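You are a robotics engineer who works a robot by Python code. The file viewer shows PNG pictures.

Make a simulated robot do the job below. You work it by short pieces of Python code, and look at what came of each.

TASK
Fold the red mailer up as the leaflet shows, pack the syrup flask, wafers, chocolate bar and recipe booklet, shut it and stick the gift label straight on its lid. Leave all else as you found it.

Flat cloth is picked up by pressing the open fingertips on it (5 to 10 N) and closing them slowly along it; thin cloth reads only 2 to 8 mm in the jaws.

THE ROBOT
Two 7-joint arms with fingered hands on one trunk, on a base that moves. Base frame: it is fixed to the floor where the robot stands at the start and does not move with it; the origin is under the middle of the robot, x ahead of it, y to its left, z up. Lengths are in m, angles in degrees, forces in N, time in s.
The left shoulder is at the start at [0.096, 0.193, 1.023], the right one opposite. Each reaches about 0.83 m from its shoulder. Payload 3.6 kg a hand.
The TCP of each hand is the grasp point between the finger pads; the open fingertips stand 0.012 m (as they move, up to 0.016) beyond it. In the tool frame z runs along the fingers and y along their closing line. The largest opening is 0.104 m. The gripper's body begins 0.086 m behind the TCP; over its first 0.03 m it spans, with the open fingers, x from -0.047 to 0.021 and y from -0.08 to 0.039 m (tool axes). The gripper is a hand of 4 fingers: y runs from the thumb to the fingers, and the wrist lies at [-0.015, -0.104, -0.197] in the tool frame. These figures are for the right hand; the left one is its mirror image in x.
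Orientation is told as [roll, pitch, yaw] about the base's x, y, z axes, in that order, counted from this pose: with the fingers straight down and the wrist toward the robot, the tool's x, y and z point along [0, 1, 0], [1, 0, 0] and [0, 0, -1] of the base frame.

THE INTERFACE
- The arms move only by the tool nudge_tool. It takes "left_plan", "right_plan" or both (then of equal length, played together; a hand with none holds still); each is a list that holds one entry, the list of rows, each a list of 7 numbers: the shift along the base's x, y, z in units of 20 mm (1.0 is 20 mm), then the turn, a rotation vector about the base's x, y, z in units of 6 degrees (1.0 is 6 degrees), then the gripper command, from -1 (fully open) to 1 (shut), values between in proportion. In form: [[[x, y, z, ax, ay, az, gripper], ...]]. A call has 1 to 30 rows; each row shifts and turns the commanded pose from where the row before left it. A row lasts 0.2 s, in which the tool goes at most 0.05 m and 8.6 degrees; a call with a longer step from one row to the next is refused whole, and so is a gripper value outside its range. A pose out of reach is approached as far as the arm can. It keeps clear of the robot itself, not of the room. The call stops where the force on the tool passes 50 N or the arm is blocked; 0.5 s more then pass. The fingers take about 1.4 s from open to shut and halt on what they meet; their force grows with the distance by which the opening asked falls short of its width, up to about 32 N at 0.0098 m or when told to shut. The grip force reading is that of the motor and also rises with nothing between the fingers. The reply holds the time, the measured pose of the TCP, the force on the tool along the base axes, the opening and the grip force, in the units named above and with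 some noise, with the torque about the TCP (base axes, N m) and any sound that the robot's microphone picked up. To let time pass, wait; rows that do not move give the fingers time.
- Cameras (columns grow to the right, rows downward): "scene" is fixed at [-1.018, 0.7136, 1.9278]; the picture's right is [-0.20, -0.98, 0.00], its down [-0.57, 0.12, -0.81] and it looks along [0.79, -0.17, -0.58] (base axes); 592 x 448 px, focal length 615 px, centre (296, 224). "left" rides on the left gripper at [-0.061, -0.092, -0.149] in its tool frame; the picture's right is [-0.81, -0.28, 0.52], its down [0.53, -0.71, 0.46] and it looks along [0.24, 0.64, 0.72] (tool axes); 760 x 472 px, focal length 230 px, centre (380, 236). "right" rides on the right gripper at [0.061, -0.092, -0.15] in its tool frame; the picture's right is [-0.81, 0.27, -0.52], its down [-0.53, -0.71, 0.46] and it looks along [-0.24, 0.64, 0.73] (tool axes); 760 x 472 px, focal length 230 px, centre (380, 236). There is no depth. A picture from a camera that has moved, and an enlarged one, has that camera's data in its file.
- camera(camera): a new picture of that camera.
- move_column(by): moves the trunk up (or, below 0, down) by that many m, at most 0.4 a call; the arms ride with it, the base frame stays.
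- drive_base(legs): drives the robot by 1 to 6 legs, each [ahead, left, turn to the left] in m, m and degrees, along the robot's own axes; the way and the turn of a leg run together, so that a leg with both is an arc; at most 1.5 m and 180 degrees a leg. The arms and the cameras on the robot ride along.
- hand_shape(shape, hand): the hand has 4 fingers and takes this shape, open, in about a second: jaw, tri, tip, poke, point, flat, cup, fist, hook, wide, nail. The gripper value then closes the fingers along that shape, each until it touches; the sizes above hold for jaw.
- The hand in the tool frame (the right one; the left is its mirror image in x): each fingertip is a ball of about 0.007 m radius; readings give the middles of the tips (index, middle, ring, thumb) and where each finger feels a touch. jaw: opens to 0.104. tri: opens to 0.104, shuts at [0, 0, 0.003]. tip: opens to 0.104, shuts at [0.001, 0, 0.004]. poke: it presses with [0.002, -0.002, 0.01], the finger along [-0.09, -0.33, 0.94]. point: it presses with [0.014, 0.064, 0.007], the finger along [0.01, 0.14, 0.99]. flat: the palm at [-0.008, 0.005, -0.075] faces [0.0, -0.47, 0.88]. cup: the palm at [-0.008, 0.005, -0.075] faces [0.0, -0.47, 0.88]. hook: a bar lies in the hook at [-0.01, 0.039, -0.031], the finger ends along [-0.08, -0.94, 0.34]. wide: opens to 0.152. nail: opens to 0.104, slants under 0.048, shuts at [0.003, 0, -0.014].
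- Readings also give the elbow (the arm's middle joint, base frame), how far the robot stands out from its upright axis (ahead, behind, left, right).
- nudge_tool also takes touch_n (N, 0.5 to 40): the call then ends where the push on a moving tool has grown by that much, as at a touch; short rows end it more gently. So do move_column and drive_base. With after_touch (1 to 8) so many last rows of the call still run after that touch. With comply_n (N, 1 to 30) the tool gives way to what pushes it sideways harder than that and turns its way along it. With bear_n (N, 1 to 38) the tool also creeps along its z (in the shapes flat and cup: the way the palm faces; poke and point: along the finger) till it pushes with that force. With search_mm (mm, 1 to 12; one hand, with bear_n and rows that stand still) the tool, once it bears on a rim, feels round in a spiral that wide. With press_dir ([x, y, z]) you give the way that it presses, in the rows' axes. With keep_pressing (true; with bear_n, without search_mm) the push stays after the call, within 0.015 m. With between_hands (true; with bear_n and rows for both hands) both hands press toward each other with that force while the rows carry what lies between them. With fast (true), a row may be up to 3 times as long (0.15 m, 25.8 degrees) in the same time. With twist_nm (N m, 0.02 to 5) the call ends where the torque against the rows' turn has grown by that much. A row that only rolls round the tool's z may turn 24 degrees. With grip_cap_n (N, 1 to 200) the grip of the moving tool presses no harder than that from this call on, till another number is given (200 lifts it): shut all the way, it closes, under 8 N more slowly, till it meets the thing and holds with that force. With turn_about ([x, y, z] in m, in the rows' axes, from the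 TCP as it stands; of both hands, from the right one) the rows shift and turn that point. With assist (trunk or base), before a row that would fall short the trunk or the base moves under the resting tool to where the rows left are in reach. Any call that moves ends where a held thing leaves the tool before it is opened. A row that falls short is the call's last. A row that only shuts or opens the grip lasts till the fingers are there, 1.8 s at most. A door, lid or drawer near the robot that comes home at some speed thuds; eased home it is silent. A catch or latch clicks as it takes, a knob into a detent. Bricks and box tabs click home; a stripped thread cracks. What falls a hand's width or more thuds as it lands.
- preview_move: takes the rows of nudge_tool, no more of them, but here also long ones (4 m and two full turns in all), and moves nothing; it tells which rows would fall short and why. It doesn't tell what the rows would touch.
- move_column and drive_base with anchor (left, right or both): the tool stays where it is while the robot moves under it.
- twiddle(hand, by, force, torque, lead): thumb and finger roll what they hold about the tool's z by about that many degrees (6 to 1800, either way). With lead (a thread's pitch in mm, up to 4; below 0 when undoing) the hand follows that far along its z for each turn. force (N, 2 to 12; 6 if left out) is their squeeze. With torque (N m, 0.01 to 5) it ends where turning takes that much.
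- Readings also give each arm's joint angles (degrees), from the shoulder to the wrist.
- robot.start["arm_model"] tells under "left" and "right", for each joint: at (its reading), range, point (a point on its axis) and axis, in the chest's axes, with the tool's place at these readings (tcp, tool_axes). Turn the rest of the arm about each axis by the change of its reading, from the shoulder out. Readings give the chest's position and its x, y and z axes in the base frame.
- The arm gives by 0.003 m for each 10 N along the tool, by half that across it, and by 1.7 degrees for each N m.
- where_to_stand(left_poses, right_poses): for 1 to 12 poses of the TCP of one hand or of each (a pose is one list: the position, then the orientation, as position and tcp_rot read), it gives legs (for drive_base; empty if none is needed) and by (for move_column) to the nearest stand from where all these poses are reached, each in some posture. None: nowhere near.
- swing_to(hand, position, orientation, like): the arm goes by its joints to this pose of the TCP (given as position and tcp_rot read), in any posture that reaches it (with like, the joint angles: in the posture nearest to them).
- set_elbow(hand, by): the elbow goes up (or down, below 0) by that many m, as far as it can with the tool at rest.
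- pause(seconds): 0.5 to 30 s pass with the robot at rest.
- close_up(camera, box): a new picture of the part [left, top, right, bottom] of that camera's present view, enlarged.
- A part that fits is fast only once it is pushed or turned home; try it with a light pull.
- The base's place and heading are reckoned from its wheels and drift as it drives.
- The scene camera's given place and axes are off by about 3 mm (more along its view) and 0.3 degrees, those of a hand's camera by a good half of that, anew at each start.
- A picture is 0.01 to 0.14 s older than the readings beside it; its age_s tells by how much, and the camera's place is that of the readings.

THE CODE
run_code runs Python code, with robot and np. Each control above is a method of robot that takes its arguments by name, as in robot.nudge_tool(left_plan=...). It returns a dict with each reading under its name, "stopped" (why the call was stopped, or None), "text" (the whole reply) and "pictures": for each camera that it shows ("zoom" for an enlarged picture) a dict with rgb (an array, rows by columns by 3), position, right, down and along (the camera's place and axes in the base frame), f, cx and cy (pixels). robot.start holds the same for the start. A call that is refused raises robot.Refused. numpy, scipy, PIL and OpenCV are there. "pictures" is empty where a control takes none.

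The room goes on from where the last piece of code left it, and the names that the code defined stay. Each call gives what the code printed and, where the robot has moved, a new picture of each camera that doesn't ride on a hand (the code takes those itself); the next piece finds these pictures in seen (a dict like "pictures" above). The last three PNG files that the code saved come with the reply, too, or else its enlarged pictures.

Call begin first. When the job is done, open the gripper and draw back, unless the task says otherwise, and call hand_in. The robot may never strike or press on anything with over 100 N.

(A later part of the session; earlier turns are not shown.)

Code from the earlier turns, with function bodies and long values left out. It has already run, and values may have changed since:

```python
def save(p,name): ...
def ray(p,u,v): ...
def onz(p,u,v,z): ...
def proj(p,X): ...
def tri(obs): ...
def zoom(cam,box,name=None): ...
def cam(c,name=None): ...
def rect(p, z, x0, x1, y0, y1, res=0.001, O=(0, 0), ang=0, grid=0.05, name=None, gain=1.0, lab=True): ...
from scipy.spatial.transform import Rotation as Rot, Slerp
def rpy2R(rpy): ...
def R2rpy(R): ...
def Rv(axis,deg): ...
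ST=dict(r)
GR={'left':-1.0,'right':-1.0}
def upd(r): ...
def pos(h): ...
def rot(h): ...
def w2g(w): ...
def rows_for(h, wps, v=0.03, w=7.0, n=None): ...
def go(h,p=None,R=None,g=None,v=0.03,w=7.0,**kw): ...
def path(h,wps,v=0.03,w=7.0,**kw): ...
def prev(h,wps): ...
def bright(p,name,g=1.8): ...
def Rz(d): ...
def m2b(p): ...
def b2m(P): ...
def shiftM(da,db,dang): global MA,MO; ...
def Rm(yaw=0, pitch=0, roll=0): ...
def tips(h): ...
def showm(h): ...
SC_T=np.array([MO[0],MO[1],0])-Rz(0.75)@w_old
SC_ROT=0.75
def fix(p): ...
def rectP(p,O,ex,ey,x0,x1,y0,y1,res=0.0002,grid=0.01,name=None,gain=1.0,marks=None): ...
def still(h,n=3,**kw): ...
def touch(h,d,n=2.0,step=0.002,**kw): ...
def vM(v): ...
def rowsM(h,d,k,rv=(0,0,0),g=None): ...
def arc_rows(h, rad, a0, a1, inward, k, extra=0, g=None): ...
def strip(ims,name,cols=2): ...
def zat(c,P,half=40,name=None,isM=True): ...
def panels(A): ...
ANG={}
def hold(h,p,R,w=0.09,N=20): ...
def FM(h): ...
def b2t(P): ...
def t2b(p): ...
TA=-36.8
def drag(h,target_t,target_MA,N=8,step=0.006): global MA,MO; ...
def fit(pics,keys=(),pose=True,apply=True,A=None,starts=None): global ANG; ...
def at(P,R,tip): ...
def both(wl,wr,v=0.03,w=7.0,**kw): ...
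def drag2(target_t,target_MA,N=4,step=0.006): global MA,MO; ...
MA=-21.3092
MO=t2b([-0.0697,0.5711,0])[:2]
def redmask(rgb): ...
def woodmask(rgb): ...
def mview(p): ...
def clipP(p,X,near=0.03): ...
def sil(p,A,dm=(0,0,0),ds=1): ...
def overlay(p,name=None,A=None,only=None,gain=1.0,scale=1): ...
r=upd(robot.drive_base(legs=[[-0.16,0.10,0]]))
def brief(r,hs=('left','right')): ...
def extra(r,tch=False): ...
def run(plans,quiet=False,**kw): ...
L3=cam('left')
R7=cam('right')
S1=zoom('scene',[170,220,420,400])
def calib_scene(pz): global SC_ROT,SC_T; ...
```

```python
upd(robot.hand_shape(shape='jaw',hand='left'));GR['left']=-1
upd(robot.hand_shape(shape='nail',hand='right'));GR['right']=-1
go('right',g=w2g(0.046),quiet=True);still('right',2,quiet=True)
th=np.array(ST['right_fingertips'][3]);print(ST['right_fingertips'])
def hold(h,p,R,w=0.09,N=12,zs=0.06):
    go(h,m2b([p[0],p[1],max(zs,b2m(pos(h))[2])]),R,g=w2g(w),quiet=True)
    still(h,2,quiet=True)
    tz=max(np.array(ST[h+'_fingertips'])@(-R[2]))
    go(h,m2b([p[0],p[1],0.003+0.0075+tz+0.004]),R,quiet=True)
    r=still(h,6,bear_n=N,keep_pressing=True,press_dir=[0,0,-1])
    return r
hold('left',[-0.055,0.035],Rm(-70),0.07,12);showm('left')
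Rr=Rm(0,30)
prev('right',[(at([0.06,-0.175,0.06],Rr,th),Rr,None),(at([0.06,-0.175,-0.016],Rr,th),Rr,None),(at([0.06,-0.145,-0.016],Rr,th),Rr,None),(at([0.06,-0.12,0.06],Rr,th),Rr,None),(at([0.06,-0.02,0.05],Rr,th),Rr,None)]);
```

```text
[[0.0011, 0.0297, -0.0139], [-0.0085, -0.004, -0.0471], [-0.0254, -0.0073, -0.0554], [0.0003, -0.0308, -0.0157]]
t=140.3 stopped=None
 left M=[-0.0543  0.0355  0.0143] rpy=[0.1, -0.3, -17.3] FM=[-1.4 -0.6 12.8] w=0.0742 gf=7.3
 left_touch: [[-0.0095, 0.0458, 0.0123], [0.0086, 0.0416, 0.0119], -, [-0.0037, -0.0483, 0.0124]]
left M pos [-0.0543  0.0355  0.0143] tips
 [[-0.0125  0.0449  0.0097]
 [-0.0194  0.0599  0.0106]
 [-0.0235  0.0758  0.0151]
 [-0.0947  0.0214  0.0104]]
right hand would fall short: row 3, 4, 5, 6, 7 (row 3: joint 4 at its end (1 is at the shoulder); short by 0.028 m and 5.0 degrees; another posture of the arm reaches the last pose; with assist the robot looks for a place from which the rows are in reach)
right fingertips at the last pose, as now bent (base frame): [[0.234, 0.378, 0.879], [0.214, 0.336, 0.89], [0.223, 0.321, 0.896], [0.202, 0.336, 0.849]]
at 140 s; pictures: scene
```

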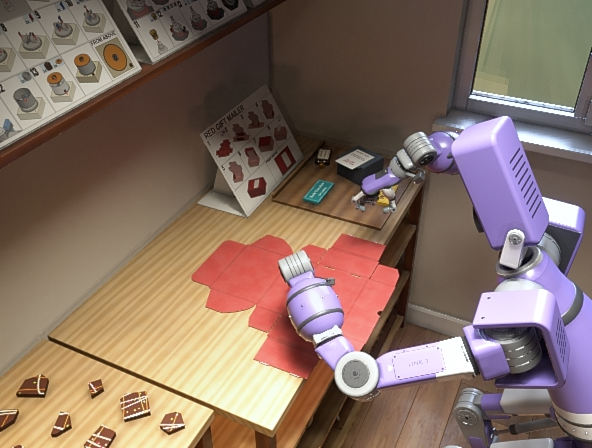

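```python
go('left',pos('left')+[0,0,0.03],quiet=True)
r=upd(robot.move_column(by=0.12,anchor='both'));brief(r);print(r['chest position'],r['chest axes'],r['trunk travel left (down, up)'])
prev('right',[(at([0.06,-0.175,0.06],Rr,th),Rr,None),(at([0.06,-0.175,-0.016],Rr,th),Rr,None),(at([0.06,-0.145,-0.016],Rr,th),Rr,None),(at([0.06,-0.12,0.06],Rr,th),Rr,None),(at([0.06,-0.02,0.05],Rr,th),Rr,None)]);
```

```text
t=141.2 stopped=stopped in row 1 (left hand): the held thing left the tool; the commanded pose is now the measured one
 left M=[-0.054   0.0357  0.03  ] rpy=[-0.1, 0.2, -17.4] FM=[-0.4 -0.5  0.8] w=0.0674 gf=0.0
 stopped in row 1 (left hand): the held thing left the tool; the commanded pose is now the measured one
t=143.7 stopped=None
 left M=[-0.0537  0.0352  0.0297] rpy=[-0.1, 0.2, -17.4] FM=[-0.6 -0.2 -0.8] w=0.0677 gf=0.1
 right M=[ 0.1995 -0.0498  0.1588] rpy=[0.1, 0.1, 72.7] FM=[ 0.3  0.1 -0.6] w=0.0464 gf=0.0
[-0.1375, -0.0224, 1.1467] [[0.505, 0.6997, -0.5054], [-0.8109, 0.5852, 0.0], [0.2958, 0.4098, 0.8629]] [-0.371, 0.165]
right hand would fall short: row 4, 5, 6, 7 (row 4: joint 4, 5 at its end (1 is at the shoulder); short by 0.037 m and 7.0 degrees; another posture of the arm reaches the last pose; with assist the robot looks for a place from which the rows are in reach)
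right fingertips at the last pose, as now bent (base frame): [[0.234, 0.378, 0.88], [0.214, 0.335, 0.891], [0.223, 0.32, 0.897], [0.201, 0.335, 0.85]]
at 144 s; pictures: scene
```

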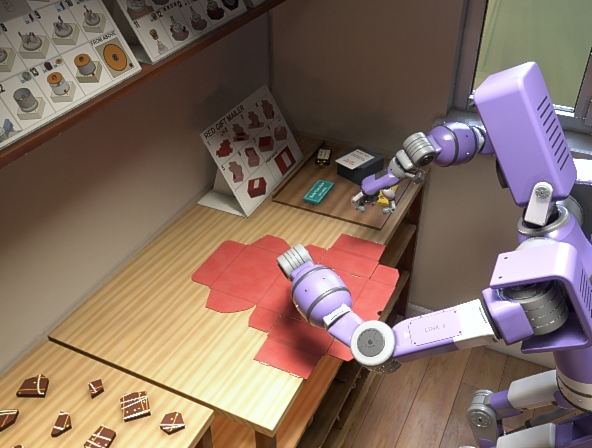

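```python
AM=robot.start['arm_model']
def chest():
    return np.array(ST['chest position']),np.array(ST['chest axes']).T
def fk(h,q,full=False):
    m=AM[h];R=np.eye(3);t=np.zeros(3);pts=[];axs=[]
    for i in range(7):
        p=np.array(m['point'][i]);a=np.array(m['axis'][i]);a=a/np.linalg.norm(a)
        pts.append(R@p+t);axs.append(R@a)
        Ri=Rot.from_rotvec(a*np.radians(q[i]-m['at'][i])).as_matrix()
        t=R@(p-Ri@p)+t;R=R@Ri
    c,C=chest()
    P=C@(R@np.array(m['tcp'])+t)+c;RR=C@R@np.array(m['tool_axes']).T
    if full: return P,RR,np.array(pts)@C.T+c,np.array(axs)@C.T
    return P,RR
def ik(h,P,R,q0,it=60,center=0.02):
    q=np.array(q0,float);rg=np.array(AM[h]['range']);mid=rg.mean(1);half=(rg[:,1]-rg[:,0])/2
    for _ in range(it):
        p,Rr,pts,ax=fk(h,q,True)
        e=np.r_[P-p,0.3*Rot.from_matrix(R@Rr.T).as_rotvec()]
        J=np.vstack([np.cross(ax,p-pts).T,0.3*ax.T])
        Ji=J.T@np.linalg.inv(J@J.T+1e-4*np.eye(6))
        dq=Ji@e+(np.eye(7)-Ji@J)@(-center*5*((q-mid)/half)**5)
        dq*=min(1,0.35/np.abs(dq).max())
        q=np.clip(q+np.degrees(dq),rg[:,0],rg[:,1])
    p,Rr=fk(h,q);err=np.linalg.norm(P-p)+0.3*np.linalg.norm(Rot.from_matrix(R@Rr.T).as_rotvec())
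    return q,err,np.min(np.minimum(q-rg[:,0],rg[:,1]-q))
def postures(h,P,R,n=14):
    rg=np.array(AM[h]['range']);rng=np.random.default_rng(0);out=[]
    for k in range(n):
        q0=np.array(ST[h+'_joint angles']) if k==0 else rng.uniform(rg[:,0]*0.8,rg[:,1]*0.8)
        q,e,mg=ik(h,P,R,q0)
        if k==0: print('from now',np.round(q),round(e,4),round(mg),'elbow',b2m(fk(h,q,True)[2][3]).round(2))
        if e<0.003 and not any(np.abs(q-o).max()<25 for o in out):
            out.append(q)
            if k: print('   other',np.round(q),round(mg),'elbow',b2m(fk(h,q,True)[2][3]).round(2))
    return out
for h in('left','right'):
    print(h,ST[h+'_joint angles'],fk(h,ST[h+'_joint angles'])[0]-pos(h),b2m(ST[h+'_elbow']))
postures('right',at([0.06,-0.175,-0.016],Rr,th),Rr);
postures('right',at([0.06,-0.175,-0.016],Rm(25,30),th),Rm(25,30));
postures('right',at([0.06,-0.175,-0.016],Rm(0,20),th),Rm(0,20));
```

```text
left [88.7, 23.1, -53.2, 70.3, 77.1, -70.0, -39.0] [-0.0007  0.0007 -0.0014] [-0.2949 -0.2406  0.1957]
right [112.7, 66.1, -77.4, 120.2, -111.9, 66.5, -141.3] [ 0.0003  0.     -0.0016] [ 0.4662 -0.3307  0.3238]
from now [ 123.    1. -147.  130. -164.  107.  -21.] 0.0529 0 elbow [ 0.18 -0.18  0.33]
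   other [  8.   3. -28. 130. -40. -49.  33.] 14 elbow [ 0.2  -0.58  0.04]
   other [  29.   27.  -51.  130.  138.   71. -118.] 14 elbow [ 0.32 -0.48  0.05]
   other [ 39.  33. -62. 130. -40. -79.  71.] 14 elbow [ 0.34 -0.43  0.07]
from now [  12.   15.  -21.  133. -164.   43. -172.] 0.1265 0 elbow [ 0.27 -0.56  0.04]
   other [   5.  -18.   -3.  132. -156.   50.  136.] 5 elbow [ 0.11 -0.59  0.06]
   other [  8.   4. -14. 132.  11. -43. -13.] 12 elbow [ 0.21 -0.58  0.04]
   other [ 58.  51. -79. 132. -28. -57.  78.] 12 elbow [ 0.42 -0.37  0.14]
   other [  58.   51.  -79.  132.  152.   57. -102.] 12 elbow [ 0.42 -0.37  0.14]
from now [ 125.   10. -147.  131. -164.   95.  -30.] 0.0187 0 elbow [ 0.23 -0.18  0.34]
   other [ 17.   6. -31. 131. -31. -67.  31.] 13 elbow [ 0.22 -0.54  0.03]
   other [ 44.  32. -61. 131. -25. -85.  67.] 13 elbow [ 0.34 -0.4   0.07]
   other [  33.   25.  -48.  131.  152.   79. -125.] 12 elbow [ 0.31 -0.45  0.05]
   other [  81.   38. -100.  131.  -12.  -96.   98.] 13 elbow [ 0.36 -0.28  0.17]
at 144 s; pictures: none, as the robot has not moved
```

```python
go('right',m2b([0.25,-0.05,0.25]),Rm(10,20))
q=np.array(ST['right_joint angles']);print(q)
P=m2b([0.25,-0.05,0.25]);Rq=Rm(10,25)
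q2,e,mg=ik('right',P,Rq,[60,45,-60,110,20,-70,40]);print(q2,e,mg,b2m(fk('right',q2,True)[2][3]))
for s in np.linspace(0,1,7):
    p_,R_,pts,_=fk('right',q+(q2-q)*s,True);print(b2m(p_).round(2),b2m(pts[3]).round(2),b2m(pts[6]).round(2))
```

```text
t=145.0 stopped=None
 right M=[ 0.2496 -0.0501  0.2501] rpy=[0.2, -20.0, 62.9] FM=[-0.3 -0.7  0. ] w=0.0464 gf=0.0
[ 114.2   81.   -69.6  131.5 -121.8   60.  -130.1]
[ 75.1886  78.9796 -30.2582 134.4875  51.1021 -61.0093  48.9877] 3.0425774361629934e-05 9.512461985876286 [ 0.4999 -0.4104  0.3018]
[ 0.25 -0.05  0.25] [ 0.5  -0.4   0.34] [ 0.29 -0.16  0.37]
[ 0.13 -0.1   0.3 ] [ 0.5  -0.4   0.33] [ 0.26 -0.18  0.37]
[ 0.09 -0.12  0.41] [ 0.5  -0.4   0.33] [ 0.24 -0.19  0.39]
[ 0.14 -0.08  0.48] [ 0.5  -0.4   0.32] [ 0.25 -0.18  0.41]
[ 0.21 -0.02  0.45] [ 0.5  -0.41  0.31] [ 0.26 -0.17  0.41]
[ 0.25 -0.    0.36] [ 0.5  -0.41  0.31] [ 0.28 -0.17  0.39]
[ 0.25 -0.05  0.25] [ 0.5  -0.41  0.3 ] [ 0.29 -0.17  0.36]
at 145 s; pictures: scene
```

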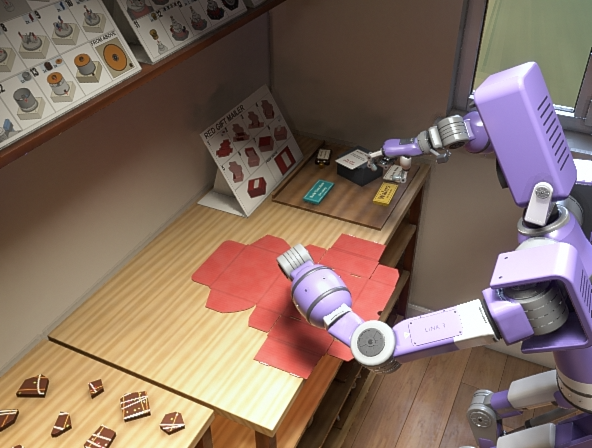

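```python
def swing(h,P,R,like=None):
    kw={} if like is None else {'like':[float(x) for x in like]}
    try:
        r=upd(robot.swing_to(hand=h,position=[float(x) for x in P],orientation=[float(x) for x in R2rpy(R)],**kw));brief(r,(h,));print(r[h+'_joint angles']);return r
    except robot.Refused as e: print('refused',e)
swing('right',P,Rq,q2)
```

```text
t=149.3 stopped=None
 right M=[ 0.25   -0.05    0.2496] rpy=[0.0, -25.1, 62.8] FM=[ 0.2 -0.4  0.4] w=0.0466 gf=0.0
[77.0, 79.4, -31.6, 134.5, 51.5, -60.9, 49.2]
at 149 s; pictures: scene
```

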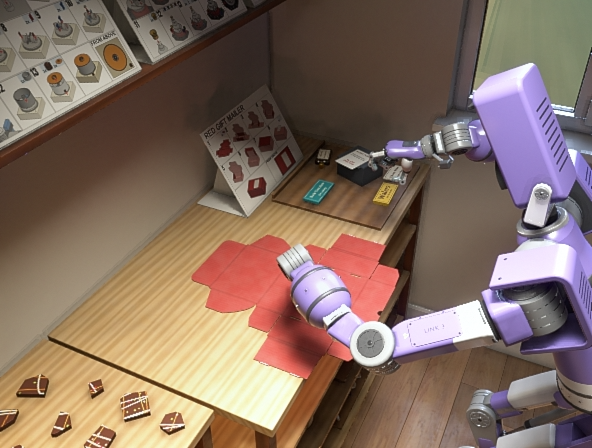

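```python
hold('left',[-0.055,0.035],Rm(-70),0.07,12,zs=0.03)
Rr=Rm(0,30)
r=prev('right',[(at([0.06,-0.178,0.06],Rr,th),Rr,None),(at([0.06,-0.178,-0.017],Rr,th),Rr,None),(at([0.06,-0.145,-0.016],Rr,th),Rr,None),(at([0.06,-0.12,0.06],Rr,th),Rr,None),(at([0.06,-0.02,0.05],Rr,th),Rr,None)])
if 'every row' in r['text']:
    go('right',at([0.06,-0.178,0.06],Rr,th),Rr)
    go('right',at([0.06,-0.178,-0.017],Rr,th),Rr,v=0.015);showm('right')
    L3=cam('left');R7=cam('right')
    strip([overlay(L3),overlay(R7),zat('scene',[0.06,-0.14,0],40)['rgb']],'a.png')
```

```text
t=152.5 stopped=None
 left M=[-0.0529  0.0359  0.0151] rpy=[0.5, -0.5, -16.8] FM=[-1.3  0.3 13. ] w=0.0685 gf=0.0
 left_touch: [-, [0.0081, 0.0408, 0.0122], -, [-0.0038, -0.0484, 0.0112]]
right hand would fall short: row 2, 3, 4, 5, 6 (row 2: joint 4 at its end (1 is at the shoulder); short by 0.023 m and 1.0 degrees; another posture of the arm reaches the last pose; with assist the robot looks for a place from which the rows are in reach)
right fingertips at the last pose, as now bent (base frame): [[0.235, 0.378, 0.879], [0.215, 0.336, 0.89], [0.224, 0.321, 0.896], [0.203, 0.336, 0.849]]
at 153 s; pictures: scene
```

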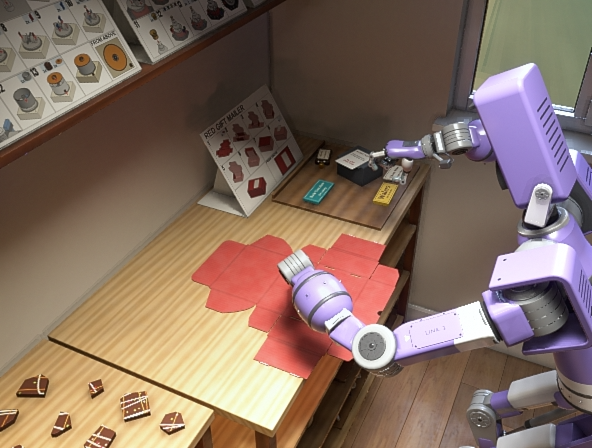

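```python
wp=[(at([0.15,-0.10,0.07],Rr,th),Rr,None),(at([0.06,-0.178,0.025],Rr,th),Rr,None),(at([0.06,-0.178,-0.017],Rr,th),Rr,None)]
r=prev('right',wp+[(at([0.06,-0.145,-0.016],Rr,th),Rr,None),(at([0.06,-0.12,0.06],Rr,th),Rr,None),(at([0.06,-0.02,0.05],Rr,th),Rr,None)])
if 'every row' in r['text']:
    path('right',wp[:2])
    go('right',wp[2][0],Rr,v=0.015);showm('right');print(ST['right_joint angles'])
    L3=cam('left');R7=cam('right')
    strip([overlay(L3),overlay(R7),zat('scene',[0.06,-0.14,0],40)['rgb']],'a.png')
```

```text
every row is in reach
right fingertips at the last pose, as now bent (base frame): [[0.235, 0.378, 0.879], [0.215, 0.335, 0.891], [0.224, 0.32, 0.896], [0.202, 0.336, 0.85]]
t=156.1 stopped=None
 right M=[ 0.0604 -0.1421  0.027 ] rpy=[0.0, -30.0, 52.5] FM=[ 0.1 -0.3  0.9] w=0.0466 gf=0.1
 left_touch: [-, [0.007, 0.0439, 0.0131], -, [-0.0042, -0.0479, 0.0109]]
t=157.2 stopped=None
 right M=[ 0.0618 -0.1442 -0.0168] rpy=[-0.1, -30.0, 53.0] FM=[-0.1  0.3  0.3] w=0.0466 gf=0.1
 left_touch: [-, [0.007, 0.0423, 0.0119], -, [-0.0038, -0.0482, 0.0107]]
right M pos [ 0.0618 -0.1442 -0.0168] tips
 [[ 0.0606 -0.1254  0.0101]
 [ 0.0703 -0.1711  0.022 ]
 [ 0.0873 -0.1781  0.0276]
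 [ 0.0616 -0.1787 -0.0186]]
[41.5, 34.6, -65.6, 130.1, -39.5, -80.3, 73.4]
at 157 s; pictures: scene, a.png
```

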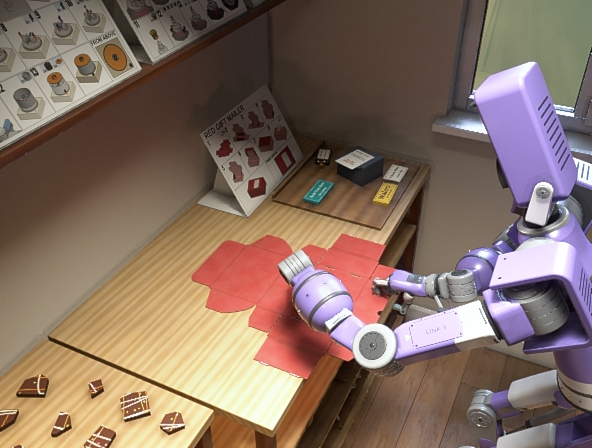

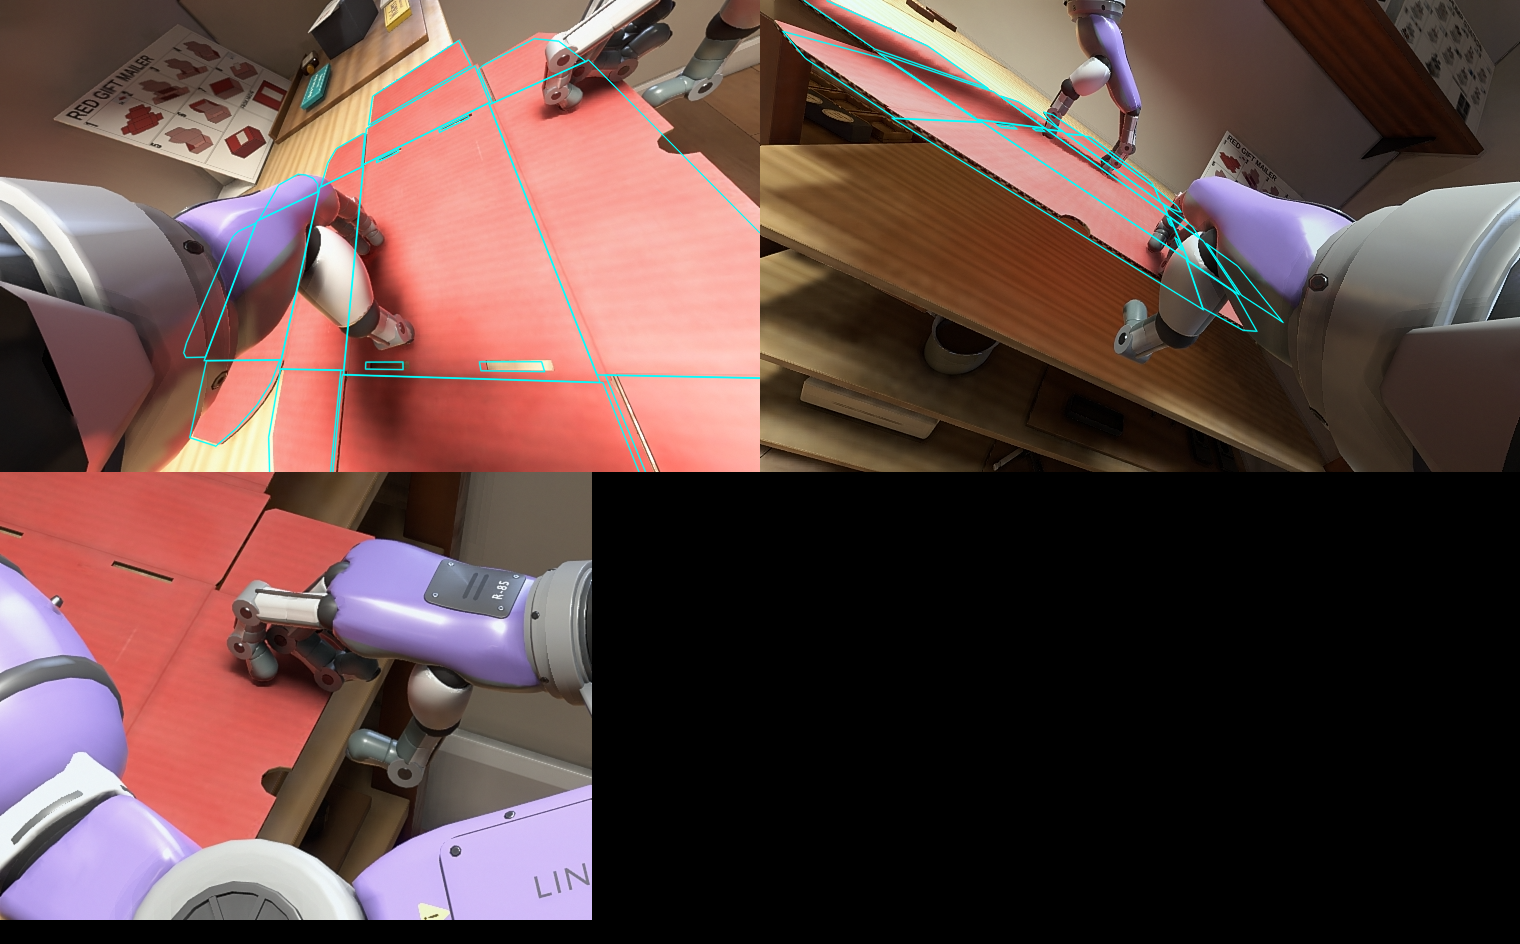

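```python
def frontpt(t,r=0.066,a=0.06,off=0.009):
    t=np.radians(t);return np.array([a,-0.0765-r*np.cos(t)-off*np.sin(t),0.0015+r*np.sin(t)-off*np.cos(t)])
def fw(ts,R=None,**kw): return [(at(frontpt(t,**kw),Rr if R is None else R,th),Rr if R is None else R,None) for t in ts]
path('right',fw([-8]),v=0.008,quiet=True)
path('right',fw(range(0,51,5)),v=0.008,quiet=True);still('right',4)
L3=cam('left');R7=cam('right');dm,B=fit([L3,R7],keys=['f'],A={'f':50})
i1=overlay(R7)
path('right',fw(range(45,-1,-5)),v=0.008,quiet=True);still('right',3)
L3=cam('left');R7=cam('right');dm,B=fit([L3,R7],keys=['f'],A={'f':25})
strip([i1,overlay(L3),overlay(R7),zat('scene',[0.0,-0.12,0],60)['rgb']],'a.png')
```

```text
t=162.9 stopped=None
 right M=[ 0.0622 -0.0908  0.0478] rpy=[-0.1, -30.3, 53.2] FM=[ 3.3 -3.9 -3.2] w=0.0461 gf=0.0
 left_touch: [[-0.0101, 0.0457, 0.0122], -, -, [-0.0029, -0.048, 0.0116]] | right_touch: [-, -, -, [0.0026, -0.0255, -0.0168]]
fit [-0.003   0.0353  2.1982] {'f': np.float64(33.3)} -0.754
t=167.3 stopped=None
 right M=[ 0.06   -0.1084 -0.0041] rpy=[0.4, -29.7, 52.3] FM=[ 1.  -3.5  0.3] w=0.0463 gf=0.0
 left_touch: [-, [0.0068, 0.042, 0.0121], -, [-0.003, -0.047, 0.0115]] | right_touch: [-, -, -, [-0.0037, -0.0377, -0.0467]]
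fit [ 0.0026 -0.0194  6.6385] {'f': np.float64(16.2)} -0.876
at 167 s; pictures: scene, a.png
```

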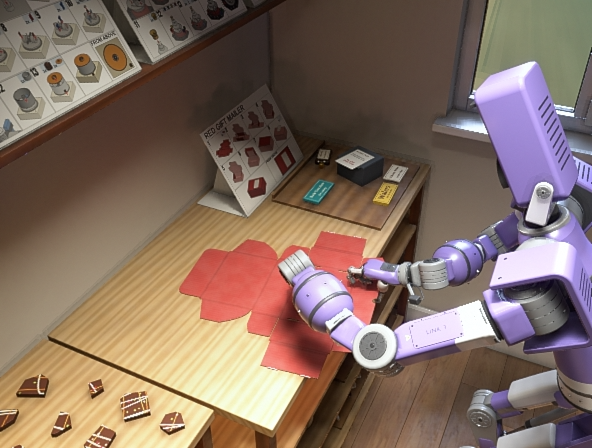

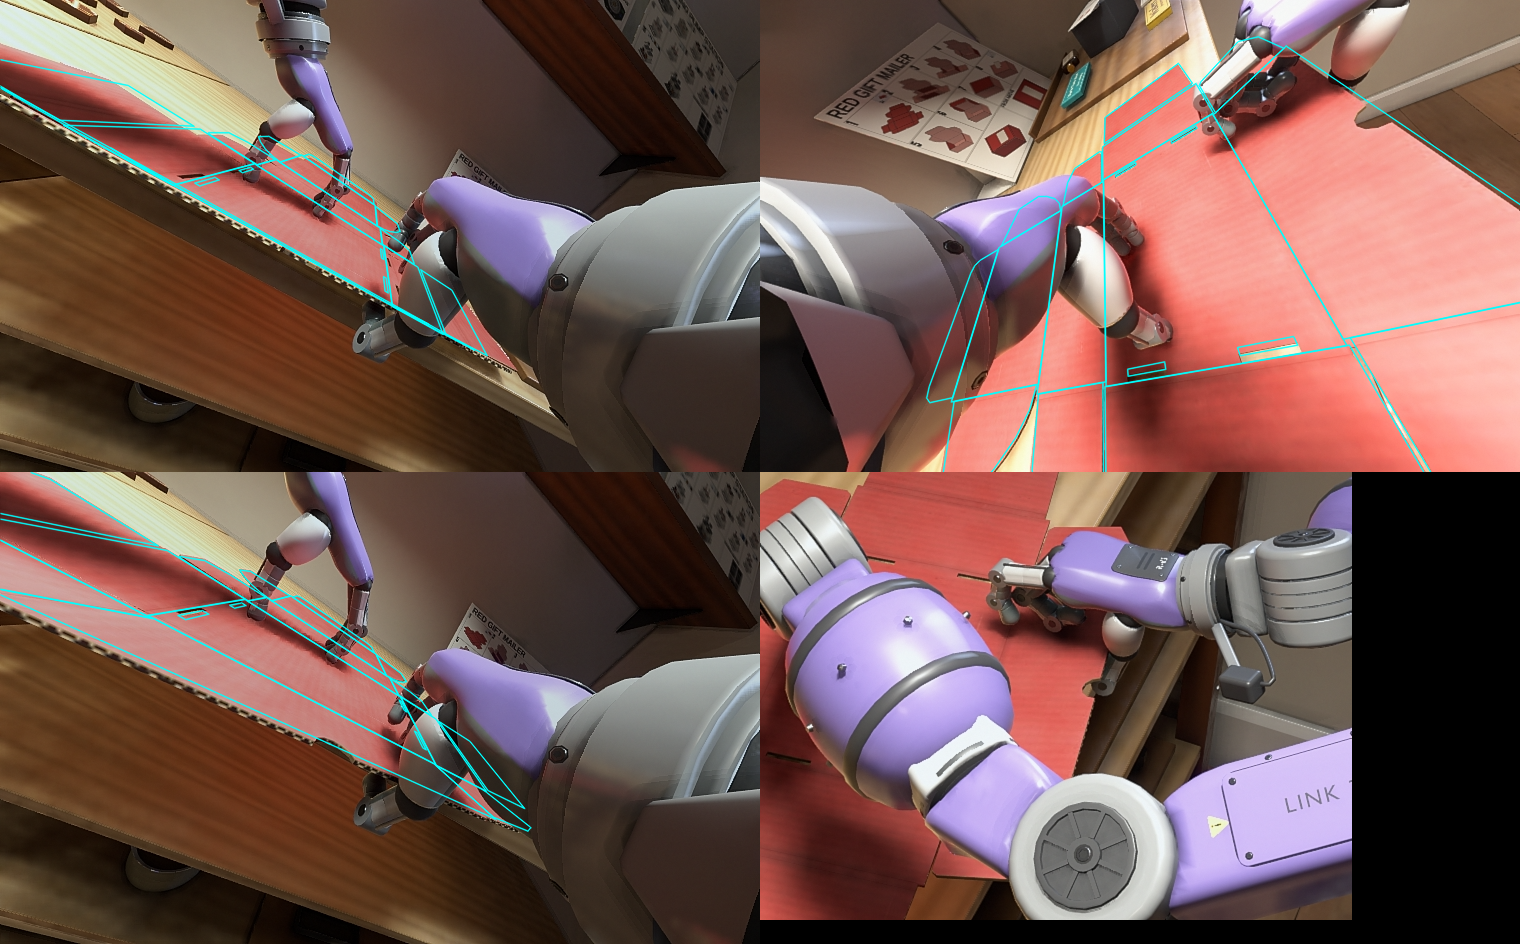

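```python
go('right',pos('right')+vM([0.01,-0.04,-0.003]),v=0.008)
go('right',pos('right')+vM([0.06,0.0,0.06]),v=0.02,quiet=True)
go('right',m2b([0.22,-0.05,0.16]),Rm(15,0))
go('left',pos('left')+[0,0,0.03],g=w2g(0.085),quiet=True)
go('left',m2b([-0.2,-0.05,0.16]),Rm(-25,0))
def look(keys=(),A=None,name='a.png',scene=True,pose=True,box=(150,150,430,400),**kw):
    global L3,R7,S1
    L3=cam('left');R7=cam('right');S1=fix(zoom('scene',box))
    if keys is not None:
        AA=dict(ANG);AA.update(A or {})
        fit([L3,R7]+([S1] if scene else []),keys=keys,A=AA,pose=pose,**kw)
    print('T',b2t(m2b([0,0,0])),round(MA-TA,1))
    strip([overlay(L3),overlay(R7),overlay(S1),S1['rgb']],name)
look(['f'],{'f':16})
```

```text
t=169.7 stopped=None
 right M=[ 0.0551 -0.1356 -0.0072] rpy=[0.0, -29.6, 52.4] FM=[-0.  -0.6  1.2] w=0.0464 gf=0.1
 left_touch: [-, [0.0082, 0.0418, 0.0129], -, [-0.003, -0.0476, 0.0111]] | right_touch: [-, [-0.0099, -0.0019, -0.0245], -, -]
t=172.9 stopped=None
 right M=[ 0.2202 -0.0497  0.1619] rpy=[0.2, 0.0, 76.8] FM=[-0.2 -0.3  0. ] w=0.0464 gf=0.0
 left_touch: [-, [0.0075, 0.0422, 0.0118], -, [-0.004, -0.0484, 0.0116]]
t=175.7 stopped=None
 left M=[-0.2001 -0.0512  0.161 ] rpy=[0.1, -0.3, 36.8] FM=[-0.7 -0.5  0.1] w=0.0835 gf=0.0
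fit [-0.0031  0.0038  0.1206] {'f': np.float64(7.2)} -0.897
T [-0.102   0.4291 -0.    ] 8.5
at 176 s; pictures: scene, a.png
```

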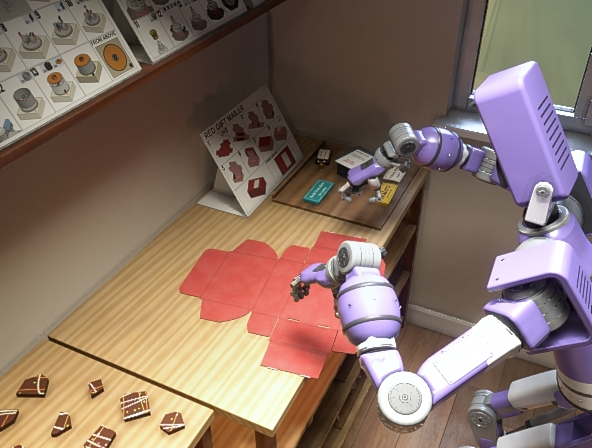

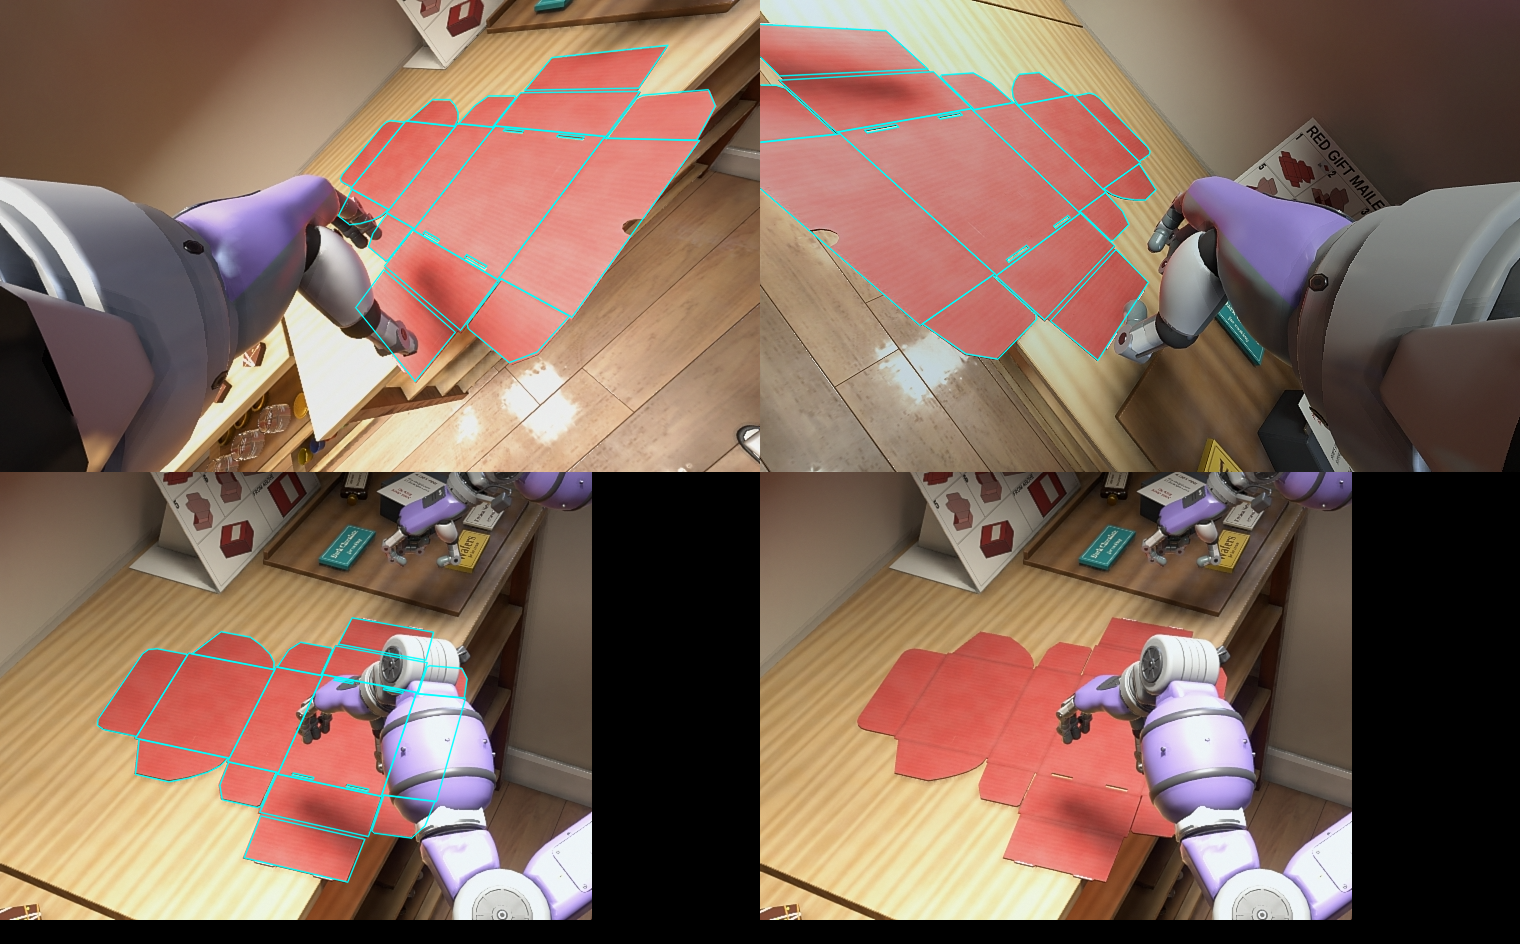

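```python
def shape(h,s):
    r=upd(robot.hand_shape(shape=s,hand=h));GR[h]=-1;still(h,2,quiet=True)
shape('left','poke');shape('right','poke')
tl=np.array([-0.002,0.0008,0.003]);tr=np.array([0.002,0.0008,0.003])
Rl=Rm(-15,15);Rr=Rm(5,15)
both([(at([-0.225,0.092,0.05],Rl,tl),Rl,None),(at([-0.225,0.092,0.013],Rl,tl),Rl,None)],[(at([0.225,0.092,0.05],Rr,tr),Rr,None),(at([0.225,0.092,0.013],Rr,tr),Rr,None)],quiet=True)
r=run({'left':rowsM('left',[0,0,0],10),'right':rowsM('right',[0,0,0],10)},bear_n=2,press_dir=[0,0,-1])
r=run({'left':rowsM('left',[0,-0.014,0],4),'right':rowsM('right',[0,-0.014,0],4)},bear_n=2,press_dir=[0,0,-1])
drag2((-0.10,0.393),TA,N=2)
both([(pos('left')+vM([0,0.004,0.005]),None,None),(m2b([-0.2,0.0,0.16]),Rm(-25,0),None)],[(pos('right')+vM([0,0.004,0.005]),None,None),(m2b([0.2,0.0,0.16]),Rm(20,0),None)],quiet=True)
look(['f'])
```

```text
t=185.4 stopped=None
 left M=[-0.2285  0.092   0.0095] rpy=[0.2, -14.8, 46.4] FM=[ 0.3 -1.4  3.3] w=0.0 gf=0.1
 right M=[0.2256 0.0917 0.0103] rpy=[0.3, -15.1, 67.0] FM=[-0.9 -1.4  1.2] w=0.0 gf=0.0
 left_touch: [[-0.0056, 0.0035, 0.0118], -, -, -] | right_touch: [[0.0054, 0.0044, 0.0106], -, -, -]
t=186.7 stopped=None
 left M=[-0.2273  0.076   0.0094] rpy=[0.1, -14.7, 46.4] FM=[ 0.9 -0.4  2.1] w=0.0 gf=0.1
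 right M=[0.2261 0.0791 0.0095] rpy=[0.3, -15.1, 67.0] FM=[-1.   0.   1.5] w=0.0 gf=0.3
 left_touch: [[-0.0044, 0.0045, 0.0116], -, -, -] | right_touch: [[0.0053, 0.0035, 0.0113], -, -, -]
t=188.3 stopped=None
 left M=[-0.2175  0.0746  0.0095] rpy=[0.2, -14.5, 38.0] FM=[ 0.5 -0.3  3. ] w=0.0 gf=0.0
 right M=[0.2321 0.0081 0.0103] rpy=[0.3, -15.0, 58.1] FM=[-0.   0.9  2.5] w=0.0 gf=0.1
 left_touch: [[-0.0055, 0.0014, 0.0107], -, -, -] | right_touch: [[0.0041, 0.0033, 0.0101], -, -, -]
fit [-0.0022  0.0023  0.018 ] {'f': np.float64(17.9)} -0.87
T [-0.1022  0.3953 -0.    ] 0.0
at 190 s; pictures: scene, a.png
```

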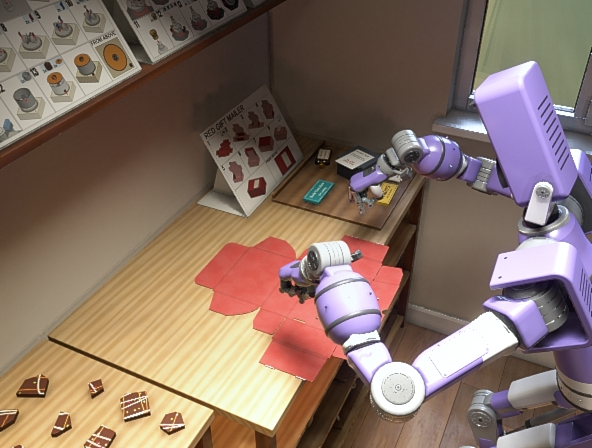

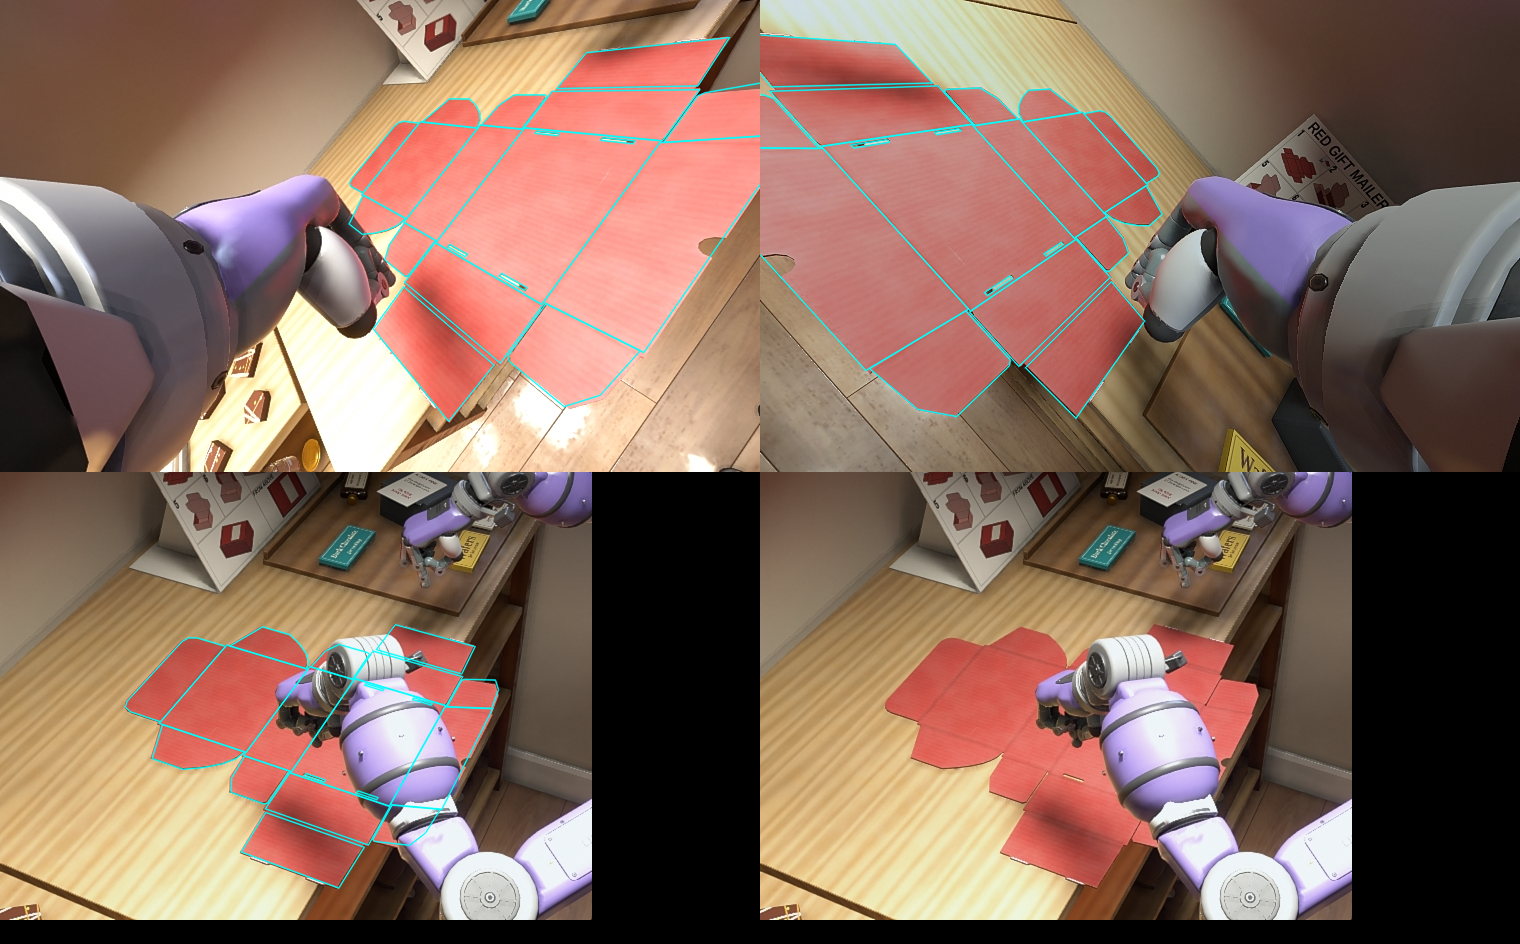

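```python
r=upd(robot.drive_base(legs=[[-0.05,0.0,0]]));print(r['robot x, y, heading'])
L3=cam('left');R7=cam('right');fit([L3,R7],keys=['f']);calib_scene(zoom('scene',[150,150,430,400]))
shape('left','jaw');shape('right','nail')
go('right',g=w2g(0.046),quiet=True);still('right',2,quiet=True)
hold('left',[-0.035,0.015],Rm(-85),0.09,25);showm('left')
Rr=Rm(0,25)
def frontpt(t,r=0.066,a=0.075,off=0.009):
    t=np.radians(t);return np.array([a,-0.0765-r*np.cos(t)-off*np.sin(t),0.0015+r*np.sin(t)-off*np.cos(t)])
wp=[(at([0.15,-0.12,0.09],Rr,th),Rr,None),(at([0.075,-0.178,0.06],Rr,th),Rr,None),(at([0.075,-0.175,0.008],Rr,th),Rr,None)]
r=prev('right',wp+fw(range(13,131,20)))
if 'every row' in r['text']:
    path('right',wp[:2],quiet=True)
    go('right',wp[2][0],Rr,v=0.015);showm('right');print(ST['right_joint angles'])
    look(None)
```

```text
[-0.1988, -0.1067, 54.2]
fit [0.0003 0.0012 0.2422] {'f': np.float64(10.7)} -0.934
fit [-0.0002 -0.0007 -0.3481] {} -0.757
0.6294427332500946 [0.0028 0.0066 0.    ]
t=203.6 stopped=None
 left M=[-0.0345  0.0139  0.0124] rpy=[0.7, -1.2, -31.8] FM=[-3.1 -2.7 26. ] w=0.0885 gf=0.0
 left_touch: [-, [0.0082, 0.0524, 0.0115], -, [-0.0036, -0.0608, 0.0088]]
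left M pos [-0.0345  0.0139  0.0124] tips
 [[ 0.0171  0.0123  0.0094]
 [ 0.0152  0.0295  0.01  ]
 [ 0.0166  0.0456  0.0136]
 [-0.089   0.0101  0.0087]]
every row is in reach
right fingertips at the last pose, as now bent (base frame): [[0.214, 0.333, 0.889], [0.196, 0.291, 0.904], [0.205, 0.277, 0.91], [0.182, 0.289, 0.864]]
t=207.9 stopped=None
 right M=[ 0.0764 -0.1406  0.0071] rpy=[-0.1, -25.1, 53.7] FM=[-0.3 -0.5  0.1] w=0.0454 gf=0.1
 left_touch: [[-0.0095, 0.0552, 0.0109], [0.0083, 0.0507, 0.0104], -, [-0.0027, -0.0608, 0.0092]]
right M pos [ 0.0764 -0.1406  0.0071] tips
 [[ 0.0754 -0.1193  0.0322]
 [ 0.085  -0.1637  0.048 ]
 [ 0.1013 -0.1697  0.054 ]
 [ 0.0758 -0.1753  0.0076]]
[47.3, 34.6, -57.2, 130.2, -22.7, -80.4, 65.6]
T [-0.1019  0.3964 -0.    ] 0.3
at 208 s; pictures: scene, a.png
```

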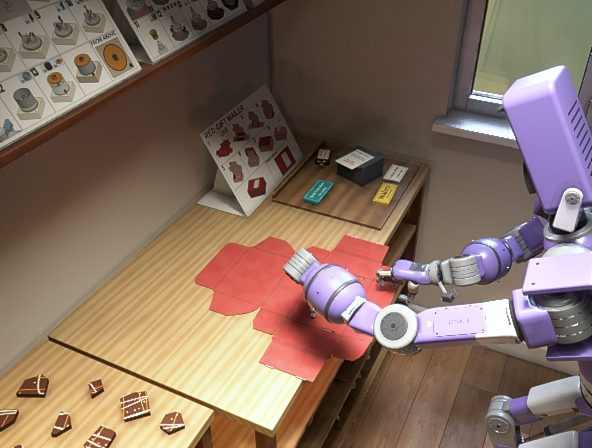

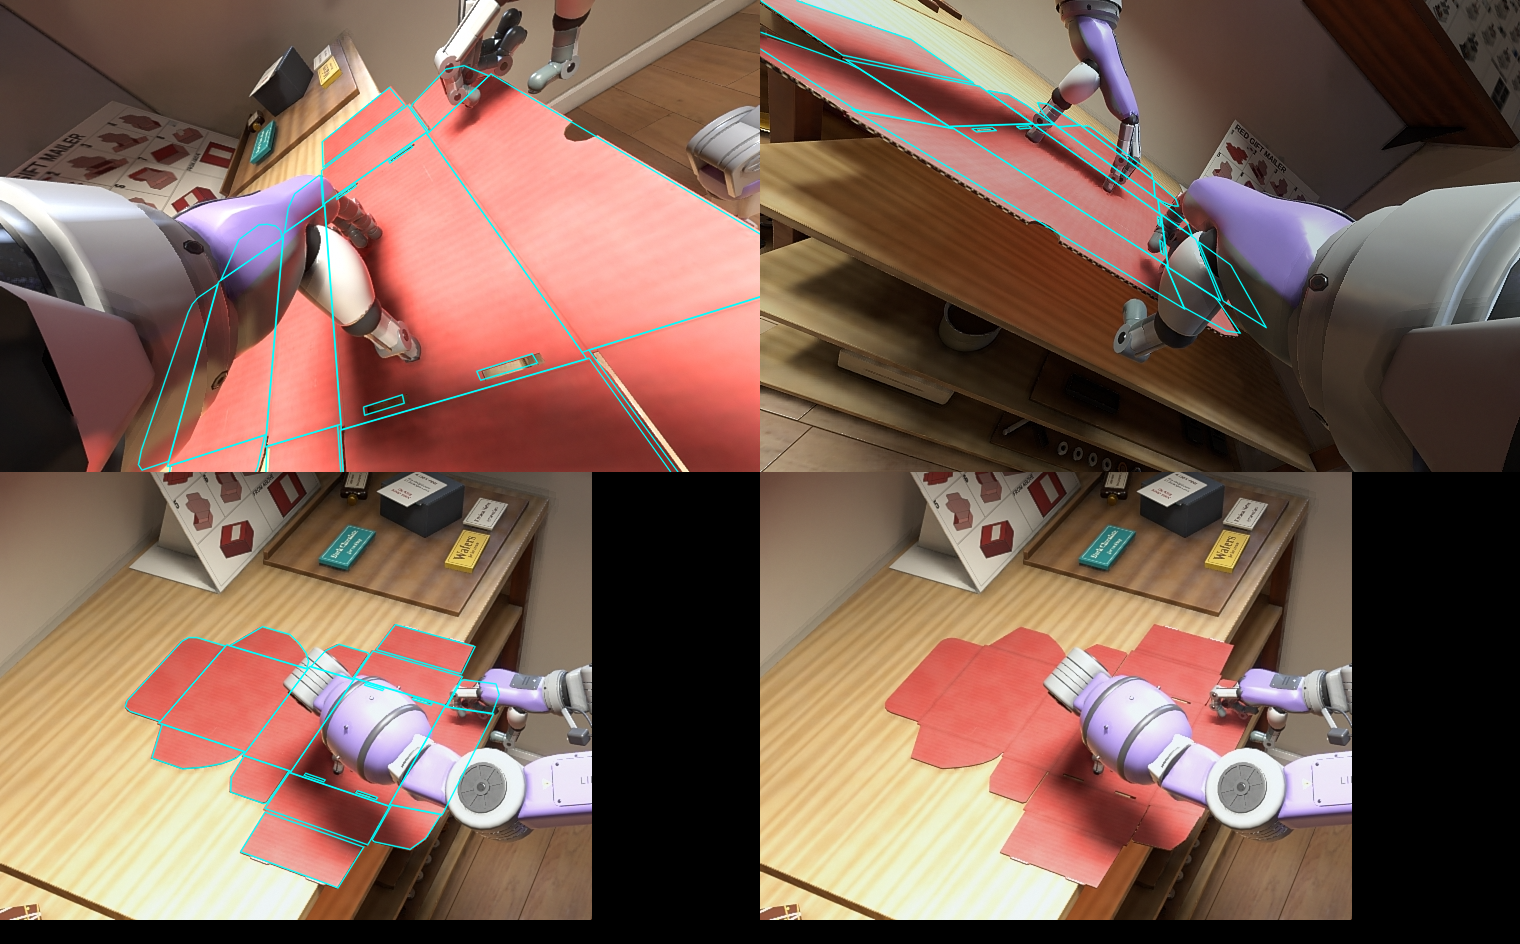

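```python
go('right',at([0.075,-0.172,-0.002],Rr,th),Rr,v=0.008,quiet=True)
path('right',fw([5]),v=0.008,quiet=True)
ims=[]
for t in(20,35,50,70,90):
    t0={20:5,35:20,50:35,70:50,90:70}[t]
    rows=rows_for('right',fw(range(t0+5,t+1,5)),0.008)+rowsM('right',[0,0,0],3)
    r=run({'right':rows},quiet=True)
    F=FM('right');tt=np.radians(t)
    print(t,'thumb',tips('right')[3],'F',F.round(1),'Fn %.1f'%(-F[1]*np.sin(tt)-F[2]*np.cos(tt)),r.get('right_touch'),'left',FM('left').round(1),b2m(pos('left')))
    if t in(50,90): ims+=[overlay(cam('left'),A={'f':t}),overlay(cam('right'),A={'f':t})]
    if np.linalg.norm(F)>11 or r['stopped']: break
strip(ims,'a.png')
```

```text
20 thumb [ 0.0741 -0.1401  0.015 ] F [ 0.2 -0.2 -2.5] Fn 2.4 [None, None, None, [0.0013, -0.0276, -0.0193]] left [-1.5 -2.5 26.1] [-0.0338  0.0147  0.0118]
35 thumb [ 0.0732 -0.1361  0.0297] F [ 0.1 -0.1 -5.7] Fn 4.7 [None, None, None, [0.0012, -0.0264, -0.0165]] left [-2.3 -3.3 25.2] [-0.0338  0.0148  0.0118]
50 thumb [ 0.0739 -0.1259  0.0454] F [ 0.4 -1.1 -4. ] Fn 3.4 [None, None, None, [0.0004, -0.026, -0.0164]] left [-1.9 -1.9 24.4] [-0.0338  0.0148  0.0118]
70 thumb [ 0.077  -0.1073  0.0606] F [ 0.3 -3.  -3.1] Fn 3.9 [None, None, None, [0.0006, -0.0241, -0.0136]] left [-0.9 -1.6 24.5] [-0.0337  0.015   0.0118]
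90 thumb [ 0.0733 -0.0842  0.0689] F [-0.3 -3.3 -1.2] Fn 3.3 [None, None, None, [-0.0015, -0.0255, -0.0063]] left [-1.2 -1.3 24. ] [-0.0337  0.0149  0.0118]
at 217 s; pictures: scene, a.png
```

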